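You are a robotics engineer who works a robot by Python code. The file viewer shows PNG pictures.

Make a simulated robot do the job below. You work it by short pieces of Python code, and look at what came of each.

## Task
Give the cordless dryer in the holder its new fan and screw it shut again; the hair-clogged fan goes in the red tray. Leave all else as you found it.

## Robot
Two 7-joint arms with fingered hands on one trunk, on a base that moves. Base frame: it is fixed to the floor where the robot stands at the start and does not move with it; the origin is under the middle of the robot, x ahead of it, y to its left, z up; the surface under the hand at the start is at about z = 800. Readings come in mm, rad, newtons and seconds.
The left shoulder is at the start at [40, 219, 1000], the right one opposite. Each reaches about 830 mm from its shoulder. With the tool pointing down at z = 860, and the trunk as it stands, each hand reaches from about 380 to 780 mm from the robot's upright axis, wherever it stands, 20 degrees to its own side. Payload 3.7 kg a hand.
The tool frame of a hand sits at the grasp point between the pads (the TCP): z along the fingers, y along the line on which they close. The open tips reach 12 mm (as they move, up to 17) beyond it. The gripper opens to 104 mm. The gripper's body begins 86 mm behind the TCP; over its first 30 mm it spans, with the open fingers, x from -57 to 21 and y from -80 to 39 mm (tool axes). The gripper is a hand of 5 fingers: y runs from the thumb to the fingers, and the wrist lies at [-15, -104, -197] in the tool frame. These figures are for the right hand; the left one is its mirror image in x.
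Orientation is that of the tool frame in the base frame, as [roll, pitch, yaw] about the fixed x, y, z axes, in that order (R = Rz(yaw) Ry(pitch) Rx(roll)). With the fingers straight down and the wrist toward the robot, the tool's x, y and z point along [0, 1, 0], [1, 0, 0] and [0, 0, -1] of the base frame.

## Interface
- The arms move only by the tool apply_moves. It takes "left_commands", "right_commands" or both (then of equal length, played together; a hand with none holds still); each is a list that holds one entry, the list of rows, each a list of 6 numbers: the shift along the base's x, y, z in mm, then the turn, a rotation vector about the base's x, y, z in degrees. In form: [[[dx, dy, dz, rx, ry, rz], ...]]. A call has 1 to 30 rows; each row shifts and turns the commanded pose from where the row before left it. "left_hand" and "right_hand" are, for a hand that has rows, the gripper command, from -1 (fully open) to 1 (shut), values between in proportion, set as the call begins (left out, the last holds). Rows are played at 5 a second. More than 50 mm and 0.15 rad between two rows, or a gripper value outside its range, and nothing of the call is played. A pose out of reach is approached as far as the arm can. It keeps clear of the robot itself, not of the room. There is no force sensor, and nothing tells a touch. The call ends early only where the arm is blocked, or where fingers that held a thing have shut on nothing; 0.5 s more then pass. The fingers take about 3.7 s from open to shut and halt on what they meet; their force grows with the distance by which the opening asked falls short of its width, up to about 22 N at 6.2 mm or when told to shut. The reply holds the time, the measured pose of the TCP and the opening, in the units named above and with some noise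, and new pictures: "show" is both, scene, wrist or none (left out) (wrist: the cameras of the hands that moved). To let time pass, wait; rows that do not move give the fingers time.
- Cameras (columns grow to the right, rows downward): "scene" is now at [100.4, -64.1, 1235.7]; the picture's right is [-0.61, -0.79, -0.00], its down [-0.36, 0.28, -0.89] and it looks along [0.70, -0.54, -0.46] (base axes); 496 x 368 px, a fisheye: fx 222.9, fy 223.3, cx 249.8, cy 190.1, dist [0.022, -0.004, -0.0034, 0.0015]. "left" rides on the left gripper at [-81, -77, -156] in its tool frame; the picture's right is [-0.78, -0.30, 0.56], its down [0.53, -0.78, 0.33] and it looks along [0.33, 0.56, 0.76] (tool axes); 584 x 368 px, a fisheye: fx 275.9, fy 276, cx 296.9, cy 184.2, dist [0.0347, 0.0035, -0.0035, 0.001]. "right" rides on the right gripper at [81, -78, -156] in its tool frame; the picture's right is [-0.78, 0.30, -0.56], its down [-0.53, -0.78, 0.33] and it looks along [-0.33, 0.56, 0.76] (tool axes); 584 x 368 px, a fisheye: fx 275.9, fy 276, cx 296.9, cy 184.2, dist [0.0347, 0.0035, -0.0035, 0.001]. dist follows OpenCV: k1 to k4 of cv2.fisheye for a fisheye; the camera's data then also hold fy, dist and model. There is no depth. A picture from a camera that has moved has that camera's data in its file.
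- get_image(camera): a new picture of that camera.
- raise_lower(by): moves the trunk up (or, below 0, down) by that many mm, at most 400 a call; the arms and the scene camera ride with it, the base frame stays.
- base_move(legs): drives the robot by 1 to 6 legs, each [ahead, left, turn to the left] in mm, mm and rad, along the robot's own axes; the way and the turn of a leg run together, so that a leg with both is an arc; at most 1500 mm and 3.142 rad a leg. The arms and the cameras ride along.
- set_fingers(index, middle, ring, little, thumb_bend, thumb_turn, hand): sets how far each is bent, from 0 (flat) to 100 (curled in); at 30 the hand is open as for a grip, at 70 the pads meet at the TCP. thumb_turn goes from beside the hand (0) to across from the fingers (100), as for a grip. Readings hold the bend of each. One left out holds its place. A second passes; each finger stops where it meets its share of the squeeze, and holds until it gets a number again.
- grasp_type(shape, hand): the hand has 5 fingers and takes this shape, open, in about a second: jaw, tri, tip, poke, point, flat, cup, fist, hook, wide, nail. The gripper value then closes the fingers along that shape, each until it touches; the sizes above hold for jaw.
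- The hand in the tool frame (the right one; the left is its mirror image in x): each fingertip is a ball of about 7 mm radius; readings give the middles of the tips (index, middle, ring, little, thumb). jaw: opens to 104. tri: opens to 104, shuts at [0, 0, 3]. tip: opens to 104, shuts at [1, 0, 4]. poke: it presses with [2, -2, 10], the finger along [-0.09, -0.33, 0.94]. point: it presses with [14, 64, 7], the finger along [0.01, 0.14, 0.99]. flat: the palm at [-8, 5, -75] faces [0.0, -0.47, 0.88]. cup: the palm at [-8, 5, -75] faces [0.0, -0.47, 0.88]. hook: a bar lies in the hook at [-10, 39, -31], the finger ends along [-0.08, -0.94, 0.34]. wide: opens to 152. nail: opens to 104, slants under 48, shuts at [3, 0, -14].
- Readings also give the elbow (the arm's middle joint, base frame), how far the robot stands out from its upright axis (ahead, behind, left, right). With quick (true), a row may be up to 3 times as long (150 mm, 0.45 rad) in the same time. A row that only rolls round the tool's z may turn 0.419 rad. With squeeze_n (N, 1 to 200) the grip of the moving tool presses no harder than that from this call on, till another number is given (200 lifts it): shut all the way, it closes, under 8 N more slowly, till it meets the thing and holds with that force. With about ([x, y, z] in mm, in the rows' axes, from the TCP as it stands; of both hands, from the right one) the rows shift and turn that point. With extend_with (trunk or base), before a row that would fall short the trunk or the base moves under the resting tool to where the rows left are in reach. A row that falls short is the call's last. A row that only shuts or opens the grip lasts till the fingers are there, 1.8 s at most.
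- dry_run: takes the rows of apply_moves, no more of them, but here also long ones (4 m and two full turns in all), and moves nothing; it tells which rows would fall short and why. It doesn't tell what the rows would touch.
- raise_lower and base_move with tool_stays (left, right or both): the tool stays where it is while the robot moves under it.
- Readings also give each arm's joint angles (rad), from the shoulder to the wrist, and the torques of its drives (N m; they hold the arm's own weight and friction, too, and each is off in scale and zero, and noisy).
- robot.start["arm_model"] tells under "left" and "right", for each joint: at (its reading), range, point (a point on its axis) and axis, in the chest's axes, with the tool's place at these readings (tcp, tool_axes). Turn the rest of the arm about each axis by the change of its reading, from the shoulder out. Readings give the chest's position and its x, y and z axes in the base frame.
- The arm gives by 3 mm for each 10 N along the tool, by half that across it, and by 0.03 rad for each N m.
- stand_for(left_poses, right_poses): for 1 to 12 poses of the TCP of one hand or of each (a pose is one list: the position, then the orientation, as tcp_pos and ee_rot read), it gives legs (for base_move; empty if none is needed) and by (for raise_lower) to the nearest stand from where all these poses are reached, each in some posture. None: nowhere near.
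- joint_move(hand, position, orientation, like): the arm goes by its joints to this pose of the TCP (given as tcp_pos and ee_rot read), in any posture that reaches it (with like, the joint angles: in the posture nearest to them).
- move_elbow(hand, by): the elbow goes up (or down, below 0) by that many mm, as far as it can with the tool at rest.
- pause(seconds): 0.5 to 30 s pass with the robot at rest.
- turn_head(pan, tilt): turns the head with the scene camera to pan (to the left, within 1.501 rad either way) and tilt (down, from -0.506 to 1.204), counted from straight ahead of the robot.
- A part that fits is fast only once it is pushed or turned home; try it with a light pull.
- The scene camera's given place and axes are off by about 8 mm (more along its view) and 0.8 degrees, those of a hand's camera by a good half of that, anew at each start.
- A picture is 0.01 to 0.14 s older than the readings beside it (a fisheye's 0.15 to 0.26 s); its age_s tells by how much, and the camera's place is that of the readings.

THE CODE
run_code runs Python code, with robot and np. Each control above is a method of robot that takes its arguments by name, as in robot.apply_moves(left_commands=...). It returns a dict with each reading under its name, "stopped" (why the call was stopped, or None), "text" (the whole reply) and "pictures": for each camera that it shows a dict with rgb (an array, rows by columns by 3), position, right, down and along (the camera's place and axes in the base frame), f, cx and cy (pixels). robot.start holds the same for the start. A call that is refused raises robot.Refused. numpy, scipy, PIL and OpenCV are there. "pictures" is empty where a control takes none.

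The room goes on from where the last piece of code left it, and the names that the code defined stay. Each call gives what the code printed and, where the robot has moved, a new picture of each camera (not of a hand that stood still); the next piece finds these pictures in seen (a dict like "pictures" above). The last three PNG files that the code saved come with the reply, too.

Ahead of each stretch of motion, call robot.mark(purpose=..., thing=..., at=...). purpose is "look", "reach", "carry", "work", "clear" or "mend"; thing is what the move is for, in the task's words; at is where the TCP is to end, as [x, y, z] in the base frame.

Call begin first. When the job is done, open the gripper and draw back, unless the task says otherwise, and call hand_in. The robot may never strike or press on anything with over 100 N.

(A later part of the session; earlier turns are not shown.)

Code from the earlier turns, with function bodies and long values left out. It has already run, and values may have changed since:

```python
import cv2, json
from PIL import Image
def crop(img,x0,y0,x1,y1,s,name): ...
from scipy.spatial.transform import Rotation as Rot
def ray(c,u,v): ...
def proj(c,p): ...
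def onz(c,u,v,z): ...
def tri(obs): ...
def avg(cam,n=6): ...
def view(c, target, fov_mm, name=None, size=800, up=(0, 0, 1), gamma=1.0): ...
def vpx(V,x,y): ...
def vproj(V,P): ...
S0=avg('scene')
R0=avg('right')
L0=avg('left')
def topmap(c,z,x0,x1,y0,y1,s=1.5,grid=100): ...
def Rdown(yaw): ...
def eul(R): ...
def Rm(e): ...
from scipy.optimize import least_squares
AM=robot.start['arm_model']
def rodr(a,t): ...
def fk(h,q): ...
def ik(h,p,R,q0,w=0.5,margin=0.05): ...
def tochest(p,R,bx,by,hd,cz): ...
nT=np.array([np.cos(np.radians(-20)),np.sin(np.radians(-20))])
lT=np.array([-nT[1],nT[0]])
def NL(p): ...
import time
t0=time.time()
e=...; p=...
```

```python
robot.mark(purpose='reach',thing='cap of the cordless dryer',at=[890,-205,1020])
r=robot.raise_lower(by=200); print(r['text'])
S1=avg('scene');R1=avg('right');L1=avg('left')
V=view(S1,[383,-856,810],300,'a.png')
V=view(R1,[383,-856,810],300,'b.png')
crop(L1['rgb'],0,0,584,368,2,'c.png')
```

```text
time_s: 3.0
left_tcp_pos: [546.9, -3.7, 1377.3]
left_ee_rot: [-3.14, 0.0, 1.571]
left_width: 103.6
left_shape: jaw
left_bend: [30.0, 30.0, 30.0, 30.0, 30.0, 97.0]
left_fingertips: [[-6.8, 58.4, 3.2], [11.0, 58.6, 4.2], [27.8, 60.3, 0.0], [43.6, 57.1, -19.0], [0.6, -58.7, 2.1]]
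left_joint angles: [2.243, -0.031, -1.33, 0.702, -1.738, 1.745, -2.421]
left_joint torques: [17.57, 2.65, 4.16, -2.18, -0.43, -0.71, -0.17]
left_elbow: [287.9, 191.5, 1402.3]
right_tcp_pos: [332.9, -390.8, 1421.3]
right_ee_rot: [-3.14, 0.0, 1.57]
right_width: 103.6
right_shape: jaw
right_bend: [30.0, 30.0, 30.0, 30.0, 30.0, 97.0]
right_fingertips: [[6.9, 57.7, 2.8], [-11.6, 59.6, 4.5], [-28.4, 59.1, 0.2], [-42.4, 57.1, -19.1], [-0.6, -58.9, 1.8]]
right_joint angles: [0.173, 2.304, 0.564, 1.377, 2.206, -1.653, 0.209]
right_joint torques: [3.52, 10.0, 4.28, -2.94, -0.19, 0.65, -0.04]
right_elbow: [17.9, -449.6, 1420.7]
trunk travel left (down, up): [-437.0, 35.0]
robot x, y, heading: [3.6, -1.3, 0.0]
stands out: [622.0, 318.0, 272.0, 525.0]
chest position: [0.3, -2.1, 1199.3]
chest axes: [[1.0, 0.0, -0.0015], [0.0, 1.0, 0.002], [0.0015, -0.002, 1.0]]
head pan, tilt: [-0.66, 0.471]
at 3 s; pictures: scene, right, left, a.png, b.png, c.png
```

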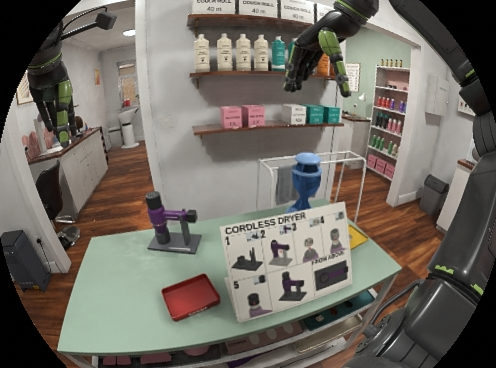

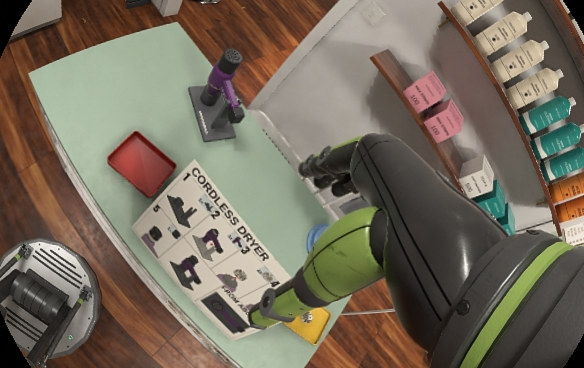

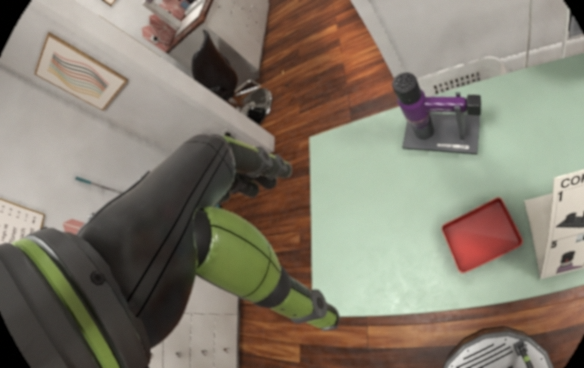

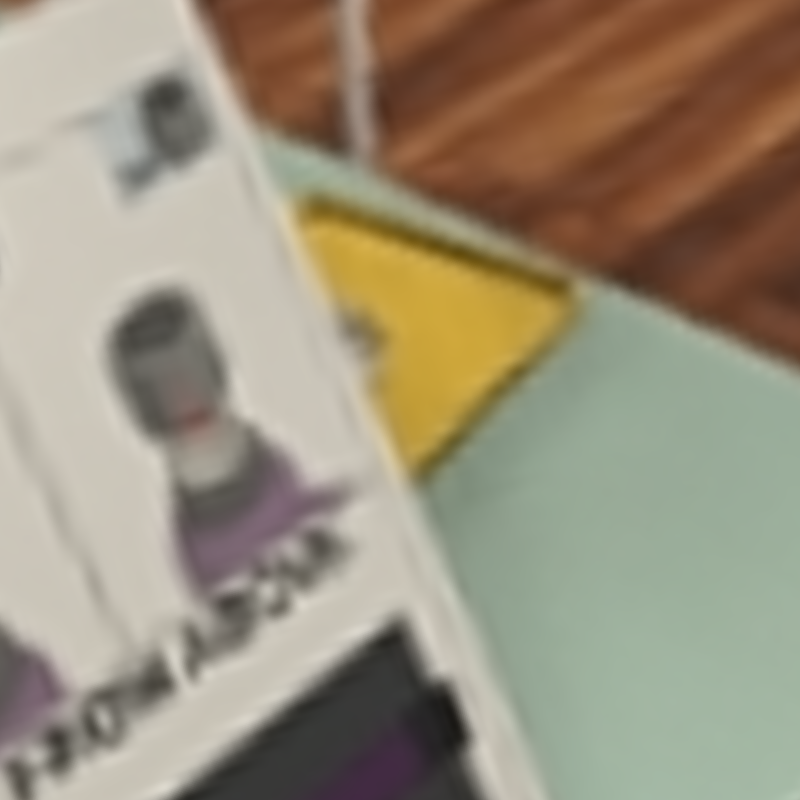

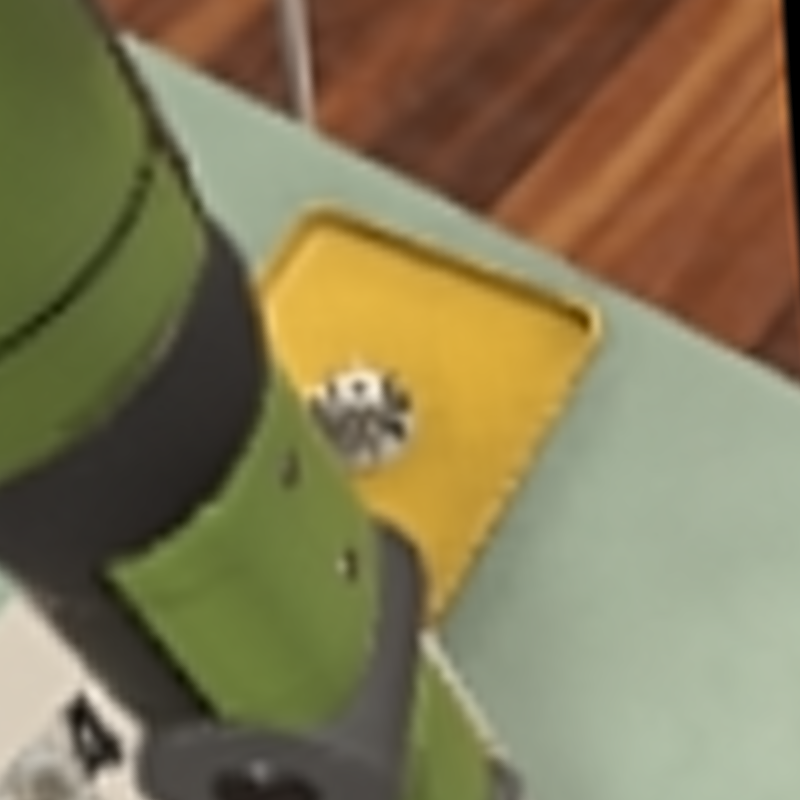

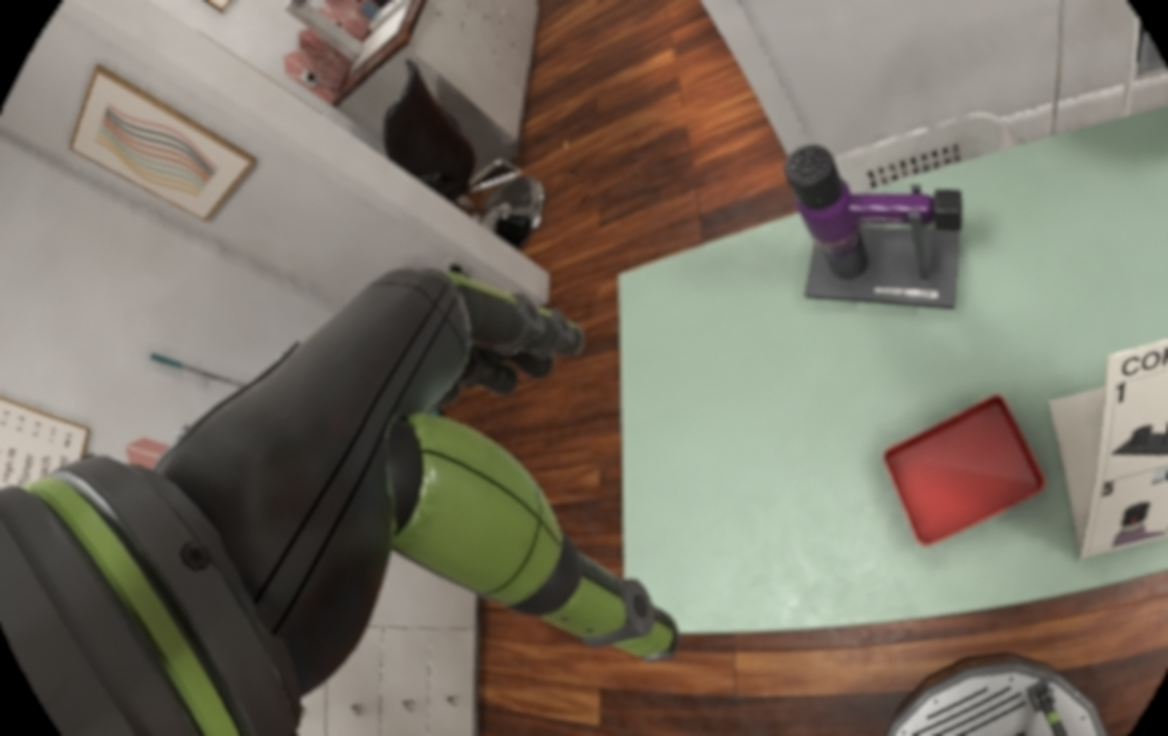

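```python
p,e=tri([(L0,269,320),(R0,19,26),(L1,312,316),(R1,28,73),(S1,58,349),(S0,24,315)]);print(p,e)
p,e=tri([(L0,275,108),(L1,309.5,137),(R1,178,22),(S1,91,237)]);print(p,e)
for c,pts in [(L1,[(400,313),(500,299),(580,279)]),(R1,[(72,172),(150,278),(250,350)])]:
    print([NL(onz(c,u,v,800)) for u,v in pts])
print(tri([(L0,371,16.5),(L1,404.5,81),(R0,266,4.5),(R1,233,55)]))
Image.fromarray(topmap(R1,800,-200,1300,-1300,500,1.7)).save('a.png')
Image.fromarray(topmap(L1,800,-200,1300,-1300,500,1.7)).save('b.png')
crop(R1['rgb'],0,60,330,368,3.5,'c.png')
```

```text
[581.29531285 339.31924057 799.20697141] [array([ 1.2, -2.8]), array([-3.8,  1. ]), array([ 0.7, -3.1]), array([-1.1,  2.7]), array([-0., -0.]), array([-2.8, -2.1])]
[1161.66016187  125.66952782  796.80594716] [array([ 0.5, -0.3]), array([-1.2, -2.1]), array([-2.6, -0.4]), array([1.5, 0.4])]
[array([421., 257., 800.]), array([423.,   4., 800.]), array([ 426., -203.,  800.])]
[array([411., 134., 800.]), array([ 407., -226.,  800.]), array([ 459., -574.,  800.])]
(array([ 904.05439508, -208.67020442, 1034.41712325]), [array([ 0.5, -1.2]), array([-1. , -0.9]), array([-0.8, -0.3]), array([-0.5,  1.1])])
at 3 s; pictures: a.png, b.png, c.png
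```

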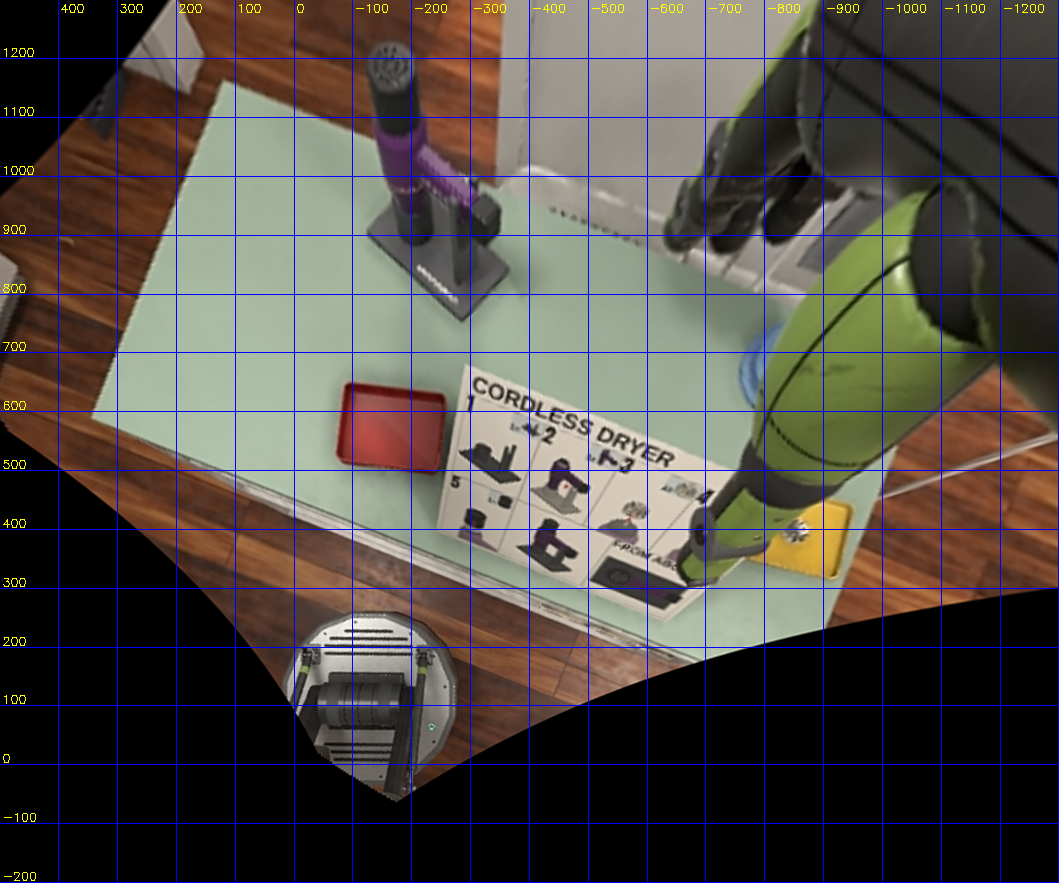

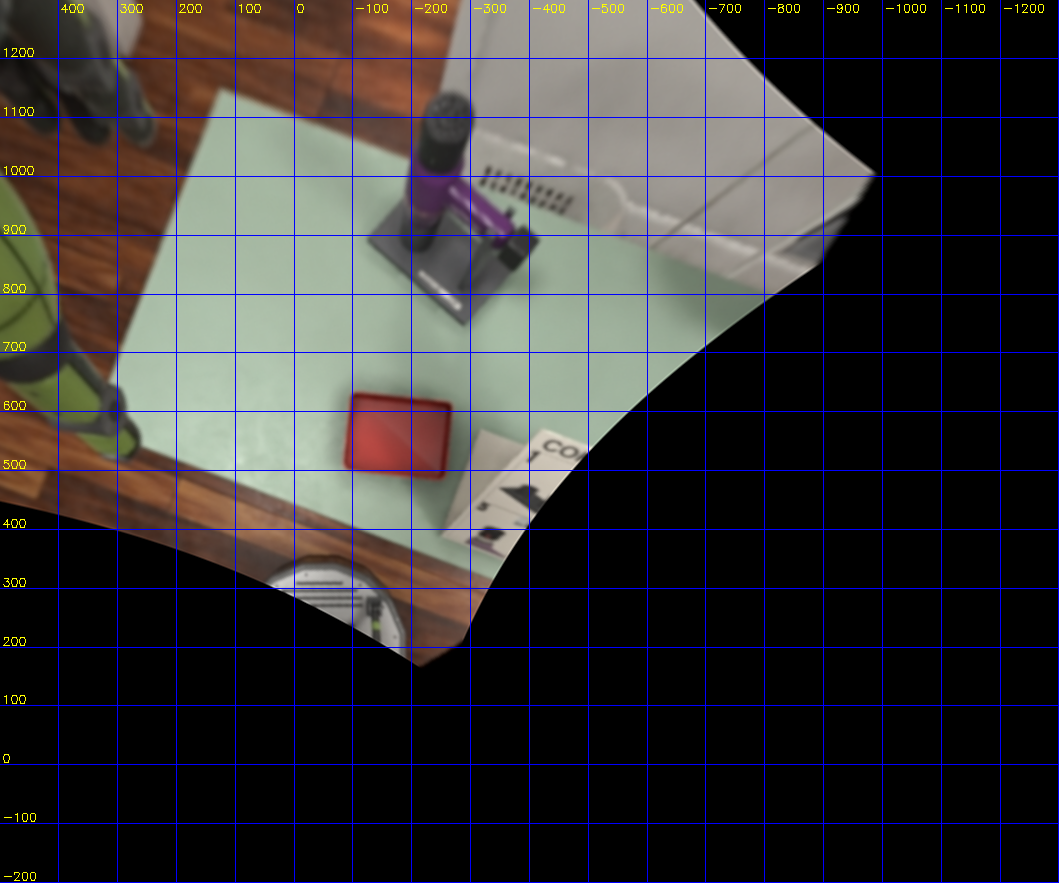

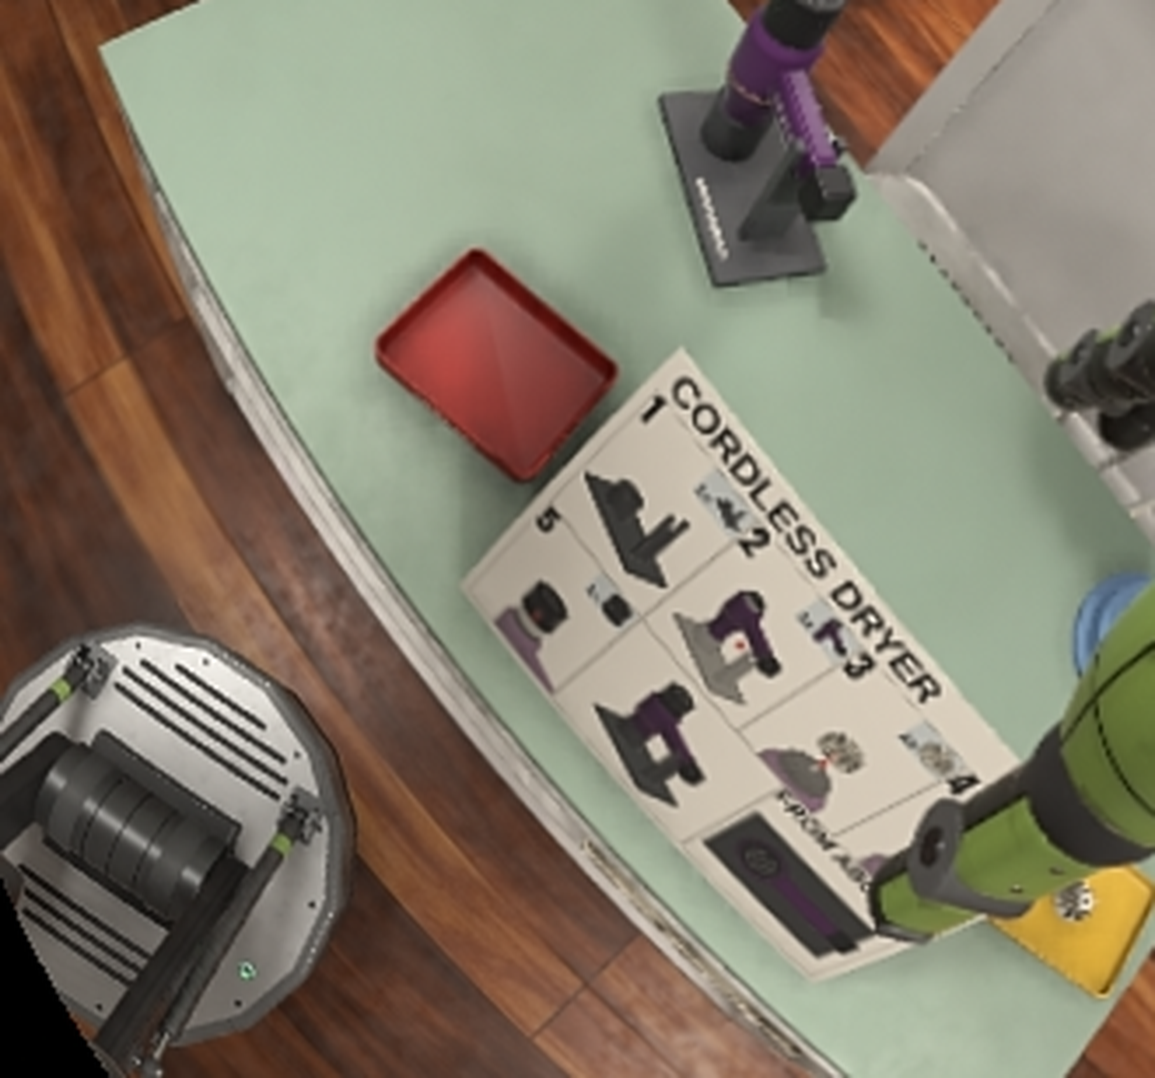

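```python
robot.mark(purpose='reach',thing='cap of the cordless dryer',at=[900,-207,1015])
r=robot.base_move(legs=[[145,0,0.873]]); print(r['stopped'],r['robot x, y, heading'],r['chest position'],r['chest axes'])
bx,by,hd=r['robot x, y, heading']
d=rodr([0,0,1],hd).T@np.array([174-bx,74-by,0]); print(d)
if r['stopped'] is None and np.linalg.norm(d)<100:
    r=robot.base_move(legs=[[float(d[0]),float(d[1]),0]]); print(r['stopped'],r['robot x, y, heading'])
r=robot.turn_head(pan=-1.15,tilt=0.65); print(r['text'])
```

```text
None [127.2, 60.0, 0.885] [131.0, 60.4, 1198.4] [[0.6318, 0.7751, -0.001], [-0.7751, 0.6318, 0.0023], [0.0024, -0.0006, 1.0]]
[ 40.47275849 -27.35316838   0.        ]
None [177.6, 76.3, 0.888]
time_s: 8.6
left_tcp_pos: [523.5, 495.8, 1377.6]
left_ee_rot: [-3.14, -0.002, 2.459]
left_width: 103.7
left_shape: jaw
left_bend: [30.0, 30.0, 30.0, 30.0, 30.0, 97.0]
left_fingertips: [[-6.8, 58.4, 3.2], [11.0, 58.6, 4.2], [27.8, 60.3, 0.0], [43.6, 57.1, -19.0], [0.6, -58.7, 2.1]]
left_joint angles: [2.243, -0.037, -1.332, 0.695, -1.738, 1.744, -2.423]
left_joint torques: [17.03, 3.76, 4.01, -1.42, -0.41, -0.75, -0.06]
left_elbow: [209.1, 417.1, 1400.1]
right_tcp_pos: [689.8, 87.3, 1422.6]
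right_ee_rot: [-3.141, 0.0, 2.46]
right_width: 103.6
right_shape: jaw
right_bend: [30.0, 30.0, 30.0, 30.0, 30.0, 97.0]
right_fingertips: [[6.9, 57.7, 2.8], [-11.6, 59.6, 4.5], [-28.4, 59.1, 0.2], [-42.4, 57.1, -19.1], [-0.6, -58.9, 1.8]]
right_joint angles: [0.169, 2.304, 0.562, 1.374, 2.204, -1.651, 0.206]
right_joint torques: [4.34, 9.09, 3.75, -2.4, -0.27, 0.71, 0.02]
right_elbow: [533.1, -190.5, 1416.8]
trunk travel left (down, up): [-436.0, 35.0]
robot x, y, heading: [177.3, 76.3, 0.888]
stands out: [623.0, 318.0, 273.0, 525.0]
chest position: [177.2, 75.6, 1198.5]
chest axes: [[0.6306, 0.7761, -0.0016], [-0.7761, 0.6306, 0.0021], [0.0027, -0.0001, 1.0]]
head pan, tilt: [-1.148, 0.649]
at 9 s; pictures: scene, right, left
```

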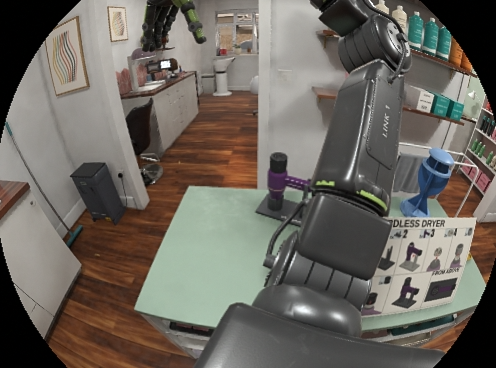

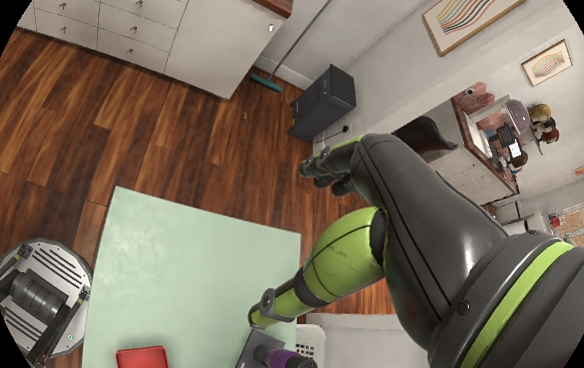

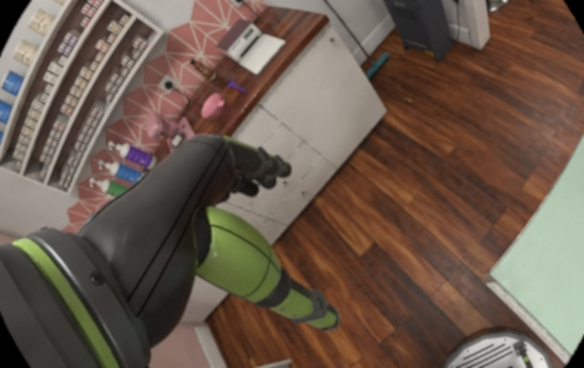

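```python
S2=avg('scene');R2=avg('right')
last=r
cmd={'right':[np.array(r['right_tcp_pos']),Rm(r['right_ee_rot'])],'left':[np.array(r['left_tcp_pos']),Rm(r['left_ee_rot'])]}
def mkrows(way,h='right',step=40,ang=7.5,start=None):
    p,R=start if start is not None else cmd[h]; rows=[]
    for w in way:
        p2=np.array(w[0],float); R2_=w[1] if w[1] is not None else R
        st=w[2] if len(w)>2 else step; an=w[3] if len(w)>3 else ang
        rv=Rot.from_matrix(R2_@R.T).as_rotvec(degrees=True)
        n=max(1,int(np.ceil(max(np.linalg.norm(p2-p)/st,np.linalg.norm(rv)/an)-1e-6)))
        rows+=[[float(x) for x in np.r_[(p2-p)/n,rv/n]]]*n
        p,R=p2,R2_
    return rows,[p,R]
def dry(way,h='right'):
    rows,_=mkrows(way,h,step=150,ang=30)
    r=robot.dry_run(**{h+'_commands':[rows]}); print(len(rows),r['text']); return r
C=np.array([904,-208,1012.])
for y0 in [-90,-110]:
    dry([(C+[0,0,100],Rdown(y0)),(C,None),(C,Rdown(-20)),(C,Rdown(60)),(C,Rdown(70)),(C,Rdown(80)),(C,Rdown(90))])
```

```text
15 every row is in reach
right fingertips at the last pose, as now bent (base frame): [[895.0, -149.0, 1010.0], [912.0, -148.0, 1008.0], [929.0, -148.0, 1012.0], [944.0, -150.0, 1031.0], [901.0, -266.0, 1011.0]]
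16 every row is in reach
right fingertips at the last pose, as now bent (base frame): [[895.0, -149.0, 1009.0], [912.0, -148.0, 1008.0], [929.0, -148.0, 1012.0], [944.0, -150.0, 1031.0], [901.0, -266.0, 1010.0]]
at 9 s; pictures: scene
```

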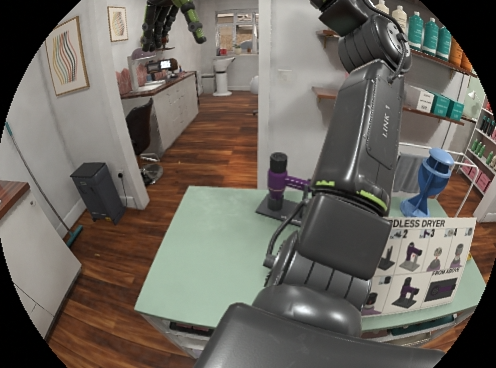

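```python
def show(r,h='right'):
    R=Rm(r[h+'_ee_rot'])
    print('t',r['time_s'],'stop',r['stopped'],'p',r[h+'_tcp_pos'],'dp',np.round(np.array(r[h+'_tcp_pos'])-cmd[h][0],1),'yaw',round(np.degrees(np.arctan2(R[1,1],R[0,1])),1),'dR',np.round(Rot.from_matrix(R@cmd[h][1].T).as_rotvec(degrees=True),2),'w',r[h+'_width'])
    print('   q',r[h+'_joint angles'],'tau',r[h+'_joint torques'],'elb',r[h+'_elbow'],'cz',r['chest position'][2])
    print('   bend',r[h+'_bend'],'tips',r[h+'_fingertips'])
def play(rows,h='right',grip=None,sq=None,quiet=False,**kw):
    global last
    for i in range(0,len(rows),30):
        a={h+'_commands':[rows[i:i+30]]}; a.update(kw)
        if grip is not None and i==0: a[h+'_hand']=float(grip)
        if sq is not None and i==0: a['squeeze_n']=sq
        r=robot.apply_moves(**a); last=r
        for w in rows[i:i+30]:
            cmd[h]=[cmd[h][0]+np.array(w[:3]),Rot.from_rotvec(w[3:],degrees=True).as_matrix()@cmd[h][1]]
        if r['stopped']: print('STOPPED',r['text']); break
    if not quiet: show(r,h)
    return r
def go(way,h='right',grip=None,sq=None,step=40,ang=7.5,hold=0,**kw):
    rows,_=mkrows(way,h,step,ang); rows+= [[0.]*6]*hold
    return play(rows,h,grip,sq,**kw)
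def snap(cam='right',n=6):
    c=avg(cam,n); c['cmd']=[x.copy() for x in cmd['right' if cam=='scene' else cam]]; c['last']=last; return c
robot.mark(purpose='reach',thing='cap of the cordless dryer',at=[904,-208,1012])
r=robot.grasp_type(shape='tri',hand='right'); show(r)
r=go([([825,-100,1200],Rdown(-48))])
R3=snap()
if not r['stopped']:
    r=go([([900,-203,1085],Rdown(-105))])
    R4=snap()
    view(R3,[904,-208,980],260,'a.png'); view(R4,[904,-208,1000],200,'b.png')
```

```text
t 9.5 stop None p [689.7, 87.6, 1422.5] dp [-0.1  0.3 -0.1] yaw 50.9 dR [0. 0. 0.] w 102.3
   q [0.169, 2.304, 0.562, 1.374, 2.204, -1.651, 0.206] tau [4.19, 9.53, 4.08, -2.48, -0.28, 0.71, -0.05] elb [533.1, -190.5, 1416.8] cz 1198.5
   bend [31.0, 30.0, 94.0, 93.0, 30.0, 97.0] tips [[8.4, 58.0, 2.5], [-9.1, 58.5, 3.6], [-25.3, -6.5, -52.7], [-37.2, -9.2, -56.4], [-0.3, -59.4, 1.9]]
t 13.7 stop None p [824.3, -97.7, 1201.7] dp [-0.7  2.3  1.7] yaw -48.1 dR [ 0.09 -0.23 -0.12] w 102.0
   q [0.442, 2.155, -0.29, 1.756, 1.478, -1.74, 1.639] tau [3.38, 12.21, 5.82, -1.87, -0.89, -0.08, -0.04] elb [541.6, -241.2, 1360.8] cz 1198.3
   bend [31.0, 30.0, 95.0, 96.0, 30.0, 97.0] tips [[8.4, 58.0, 2.5], [-9.1, 58.5, 3.6], [-25.2, -7.1, -54.7], [-36.6, -8.3, -62.1], [-0.3, -59.4, 1.9]]
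t 15.8 stop None p [897.4, -203.1, 1085.1] dp [-2.6 -0.1  0.1] yaw -105.0 dR [ 0.38 -0.28  0.05] w 102.0
   q [-0.216, 1.96, -0.147, 1.049, 1.56, -1.819, 2.149] tau [6.43, 16.87, 3.98, -2.34, -0.8, -0.3, 0.0] elb [625.7, -182.8, 1308.6] cz 1198.6
   bend [31.0, 30.0, 95.0, 96.0, 30.0, 97.0] tips [[8.4, 58.0, 2.5], [-9.1, 58.5, 3.6], [-25.2, -7.1, -54.7], [-36.6, -8.3, -62.1], [-0.3, -59.4, 1.9]]
at 16 s; pictures: scene, right, a.png, b.png
```

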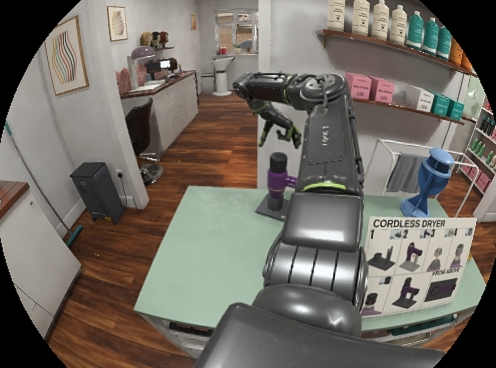

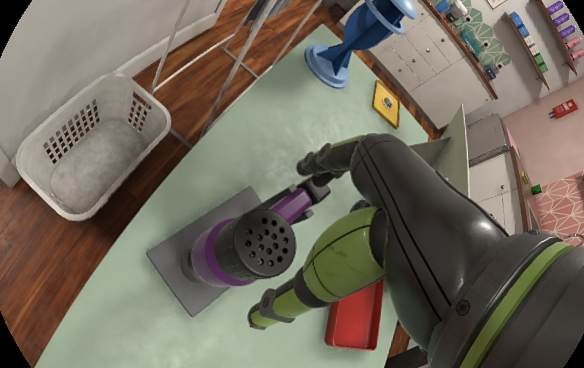

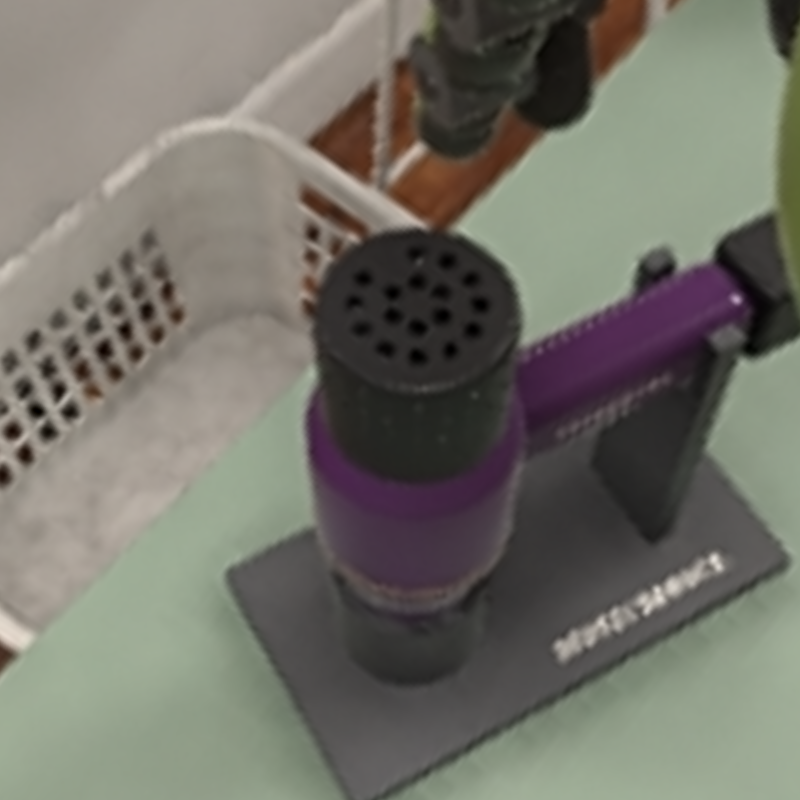

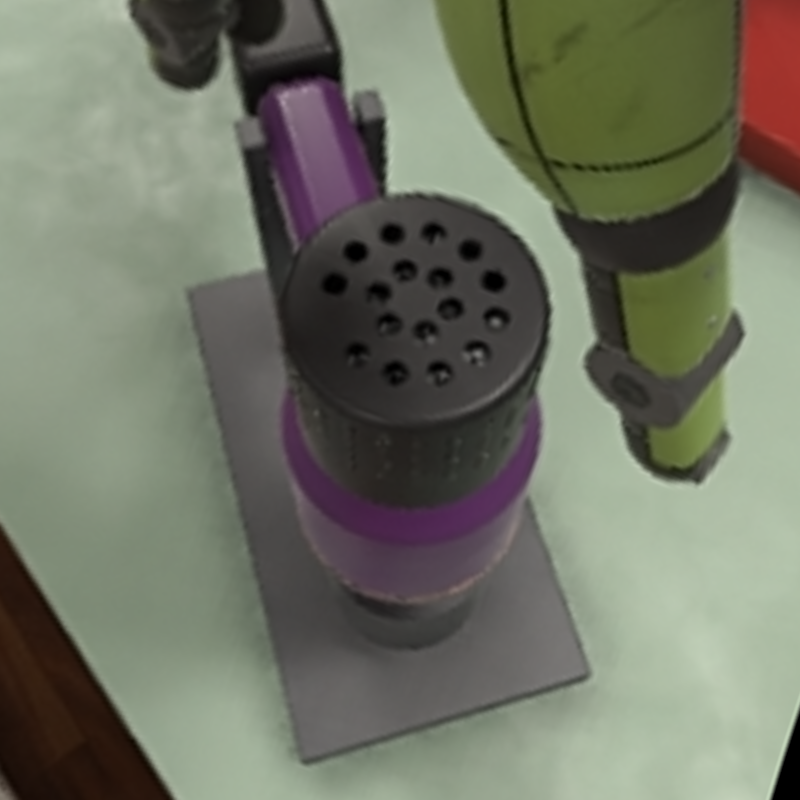

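```python
V3=view(R3,[904,-208,980],260); V4=view(R4,[904,-208,1000],200)
h3=[(364,277),(354,302),(361,328),(385,349),(418,357),(450,349),(473,330),(480,304),(470,280),(448,260),(415,254)]
h4=[(357,355),(396,373),(439,373),(476,353),(496,318),(493,281),(470,250),(433,234),(392,233),(355,251),(334,283)]
H=[]
for a,b in zip(h3,h4):
    p,e=tri([vpx(V3,*a),vpx(V4,*b)]); H.append(p); print(np.round(p,1),e)
p,e=tri([vpx(V3,417,304),vpx(V4,414.5,301)]); print('centre',p,e)
print([np.round(onz(*vpx(V4,*a),p[2]),1) for a in [(284,305),(548,305),(416,194),(416,423)]])
print(tri([vpx(V3,227,571),vpx(V4,303,762)]))
def camtool(c):
    r=c['last']; R=Rm(r['right_ee_rot']); p=np.array(r['right_tcp_pos'])
    return R.T@(c['position']-p),[R.T@c[k] for k in ['right','down','along']]
print(camtool(R3)); print(camtool(R4))
def overlay(c,pts,box,s,name,rad=None):
    x0,y0,x1,y1=box
    im=cv2.resize(c['rgb'][y0:y1,x0:x1],None,fx=s,fy=s,interpolation=cv2.INTER_CUBIC).copy()
    for P_ in pts:
        u,v=proj(c,P_); q=(int((u-x0+.5)*s),int((v-y0+.5)*s))
        cv2.circle(im,q,1,(255,0,0),-1)
        if rad: cv2.circle(im,q,int(rad*c['f']/np.linalg.norm(P_-c['position'])*s),(255,255,0),1)
    Image.fromarray(im).save(name)
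R=Rm(last['right_ee_rot']); tp=np.array(last['right_tcp_pos'])
overlay(R4,[tp+R@np.array(t) for t in last['right_fingertips']],(220,130,380,340),5,'a.png',7)
```

```text
[ 915.2 -211.3 1038.5] [array([0.7, 0.1]), array([-0.9,  0.9])]
[ 914.9 -201.7 1039.1] [array([0.8, 0.1]), array([-1.1,  1. ])]
[ 910.1 -193.9 1038.9] [array([0.9, 0.1]), array([-1.2,  1.1])]
[ 901.5 -189.7 1038.1] [array([0.9, 0.1]), array([-1.2,  1.1])]
[ 891.9 -190.1 1038. ] [array([1. , 0.1]), array([-1.2,  1.2])]
[ 884.1 -195.3 1038.1] [array([0.9, 0.1]), array([-1.1,  1.1])]
[ 879.8 -203.6 1038. ] [array([0.9, 0.1]), array([-1.1,  1.1])]
[ 880.4 -212.9 1038.1] [array([0.8, 0. ]), array([-1.,  1.])]
[ 885.4 -220.5 1038.4] [array([1.1, 0. ]), array([-1.3,  1.3])]
[ 893.6 -225.2 1038.4] [array([0.9, 0. ]), array([-1.1,  1.2])]
[ 903.4 -224.4 1038.8] [array([1.1, 0.1]), array([-1.4,  1.4])]
centre [ 897.57392681 -207.39492614 1038.20726292] [array([0.9, 0.1]), array([-1.2,  1.2])]
[array([ 912.4, -232.6, 1038.2]), array([ 882.3, -183.1, 1038.2]), array([ 872.3, -222.9, 1038.2]), array([ 921.4, -193.4, 1038.2])]
(array([ 982.3422151 , -204.45421692,  803.64503172]), [array([0.3, 0.1]), array([-0.4,  0.2])])
(array([  82.53650184,  -78.21297165, -156.59587136]), [array([-0.77532651,  0.29745419, -0.55713272]), array([-0.53537758, -0.77746788,  0.33002333]), array([-0.33488699,  0.55413298,  0.76205005])])
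(array([  83.12056525,  -76.57391645, -156.97447866]), [array([-0.77660056,  0.29494054, -0.5567877 ]), array([-0.53435539, -0.7764334 ,  0.33400317]), array([-0.33371441,  0.55687636,  0.76059609])])
at 16 s; pictures: a.png
```

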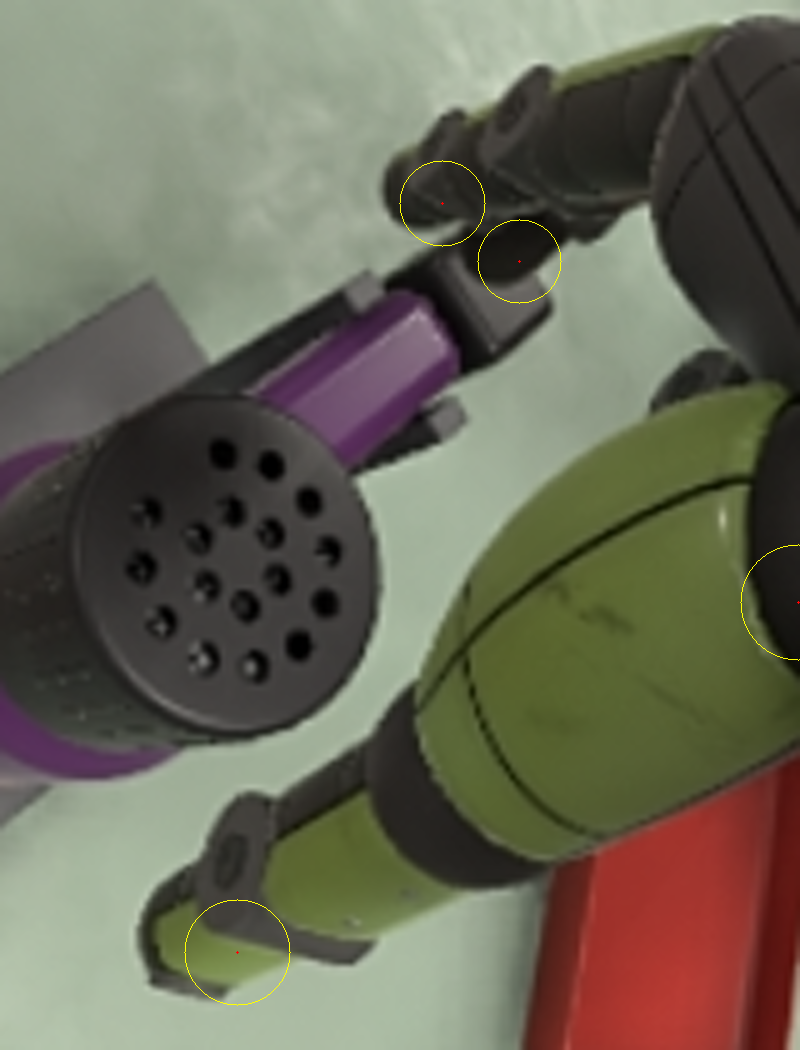

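```python
def orth(M):
    U,_,Vt=np.linalg.svd(M); return U@Vt
def camR(c): return orth(np.array([c['right'],c['down'],c['along']]).T)
Rct=orth(np.array([[-0.7758,0.296,-0.5572],[-0.5352,-0.7765,0.3326],[-0.3342,0.5562,0.7608]]).T); pct=np.array([81,-77.5,-156.])
def toolpose(c):
    R=camR(c)@Rct.T; return c['position']-R@pct,R
for c in [R0,R1,R2,R3,R4]:
    p,R=toolpose(c); print(np.round(p,1),np.round(eul(R),4))
for i in range(4):
    c=robot.get_image(camera='right')['pictures']['right']; print(c['position'],c['right'])
sift=cv2.SIFT_create(contrastThreshold=0.015)
def handmask():
    m=np.full((368,584),255,np.uint8)
    cv2.fillPoly(m,[np.array([(292,160),(360,126),(400,134),(505,222),(584,228),(584,368),(425,368),(415,335),(385,290),(300,325),(250,335),(242,310),(300,260),(330,215),(330,200),(295,185)])],0)
    yy,xx=np.mgrid[:368,:584]; m[np.hypot(xx-297,yy-184)>300]=0
    return m
HM=handmask()
def feats(c):
    if 'kp' not in c:
        g=cv2.cvtColor(cv2.resize(c['rgb'],None,fx=2,fy=2,interpolation=cv2.INTER_CUBIC),cv2.COLOR_RGB2GRAY)
        k,d=sift.detectAndCompute(g,cv2.resize(HM,None,fx=2,fy=2,interpolation=cv2.INTER_NEAREST))
        c['kp']=(np.array([x.pt for x in k])-0.25+.5)/2-.5; c['ds']=d
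    return c['kp'],c['ds']
def match(a,b,tol=4):
    ka,da=feats(a);kb,db=feats(b); out=[]
    for m,n in cv2.BFMatcher().knnMatch(da,db,k=2):
        if m.distance<0.8*n.distance:
            o=[(a,*ka[m.queryIdx]),(b,*kb[m.trainIdx])]
            try: p,e=tri(o)
            except Exception: continue
            if np.abs(e).max()<tol and p[2]>-300 and np.linalg.norm(p)<8000: out.append(o)
    return out
for a,b in [(R0,R1),(R1,R2),(R1,R3),(R0,R3),(R2,R3),(R3,R4),(R1,R4)]: print(len(match(a,b)))
crop(R3['rgb'],0,0,584,368,2.5,'a.png');crop(R4['rgb'],0,0,584,368,2.5,'b.png');crop(R2['rgb'],0,0,584,368,2.5,'c.png')
```

```text
[ 332.9 -389.9 1223.3] [-3.1408e+00  5.0000e-04  1.5700e+00]
[ 334.4 -389.7 1423.3] [-3.1401 -0.0038  1.5704]
[ 689.6   88.4 1422. ] [-3.1374 -0.0032  2.4596]
[ 824.6  -95.9 1202.2] [-3.1405e+00 -3.1000e-03  7.3090e-01]
[ 899.3 -204.7 1086.1] [-3.1351 -0.004  -0.2616]
[ 996.7 -151.6 1242.9] [-0.8291 -0.0882  0.5522]
[ 996.7 -151.6 1242.9] [-0.8291 -0.0882  0.5522]
[ 996.7 -151.6 1242.9] [-0.8291 -0.0882  0.5522]
[ 996.7 -151.6 1242.9] [-0.8291 -0.0882  0.5522]
500
50
55
44
19
29
8
at 16 s; pictures: a.png, b.png, c.png
```

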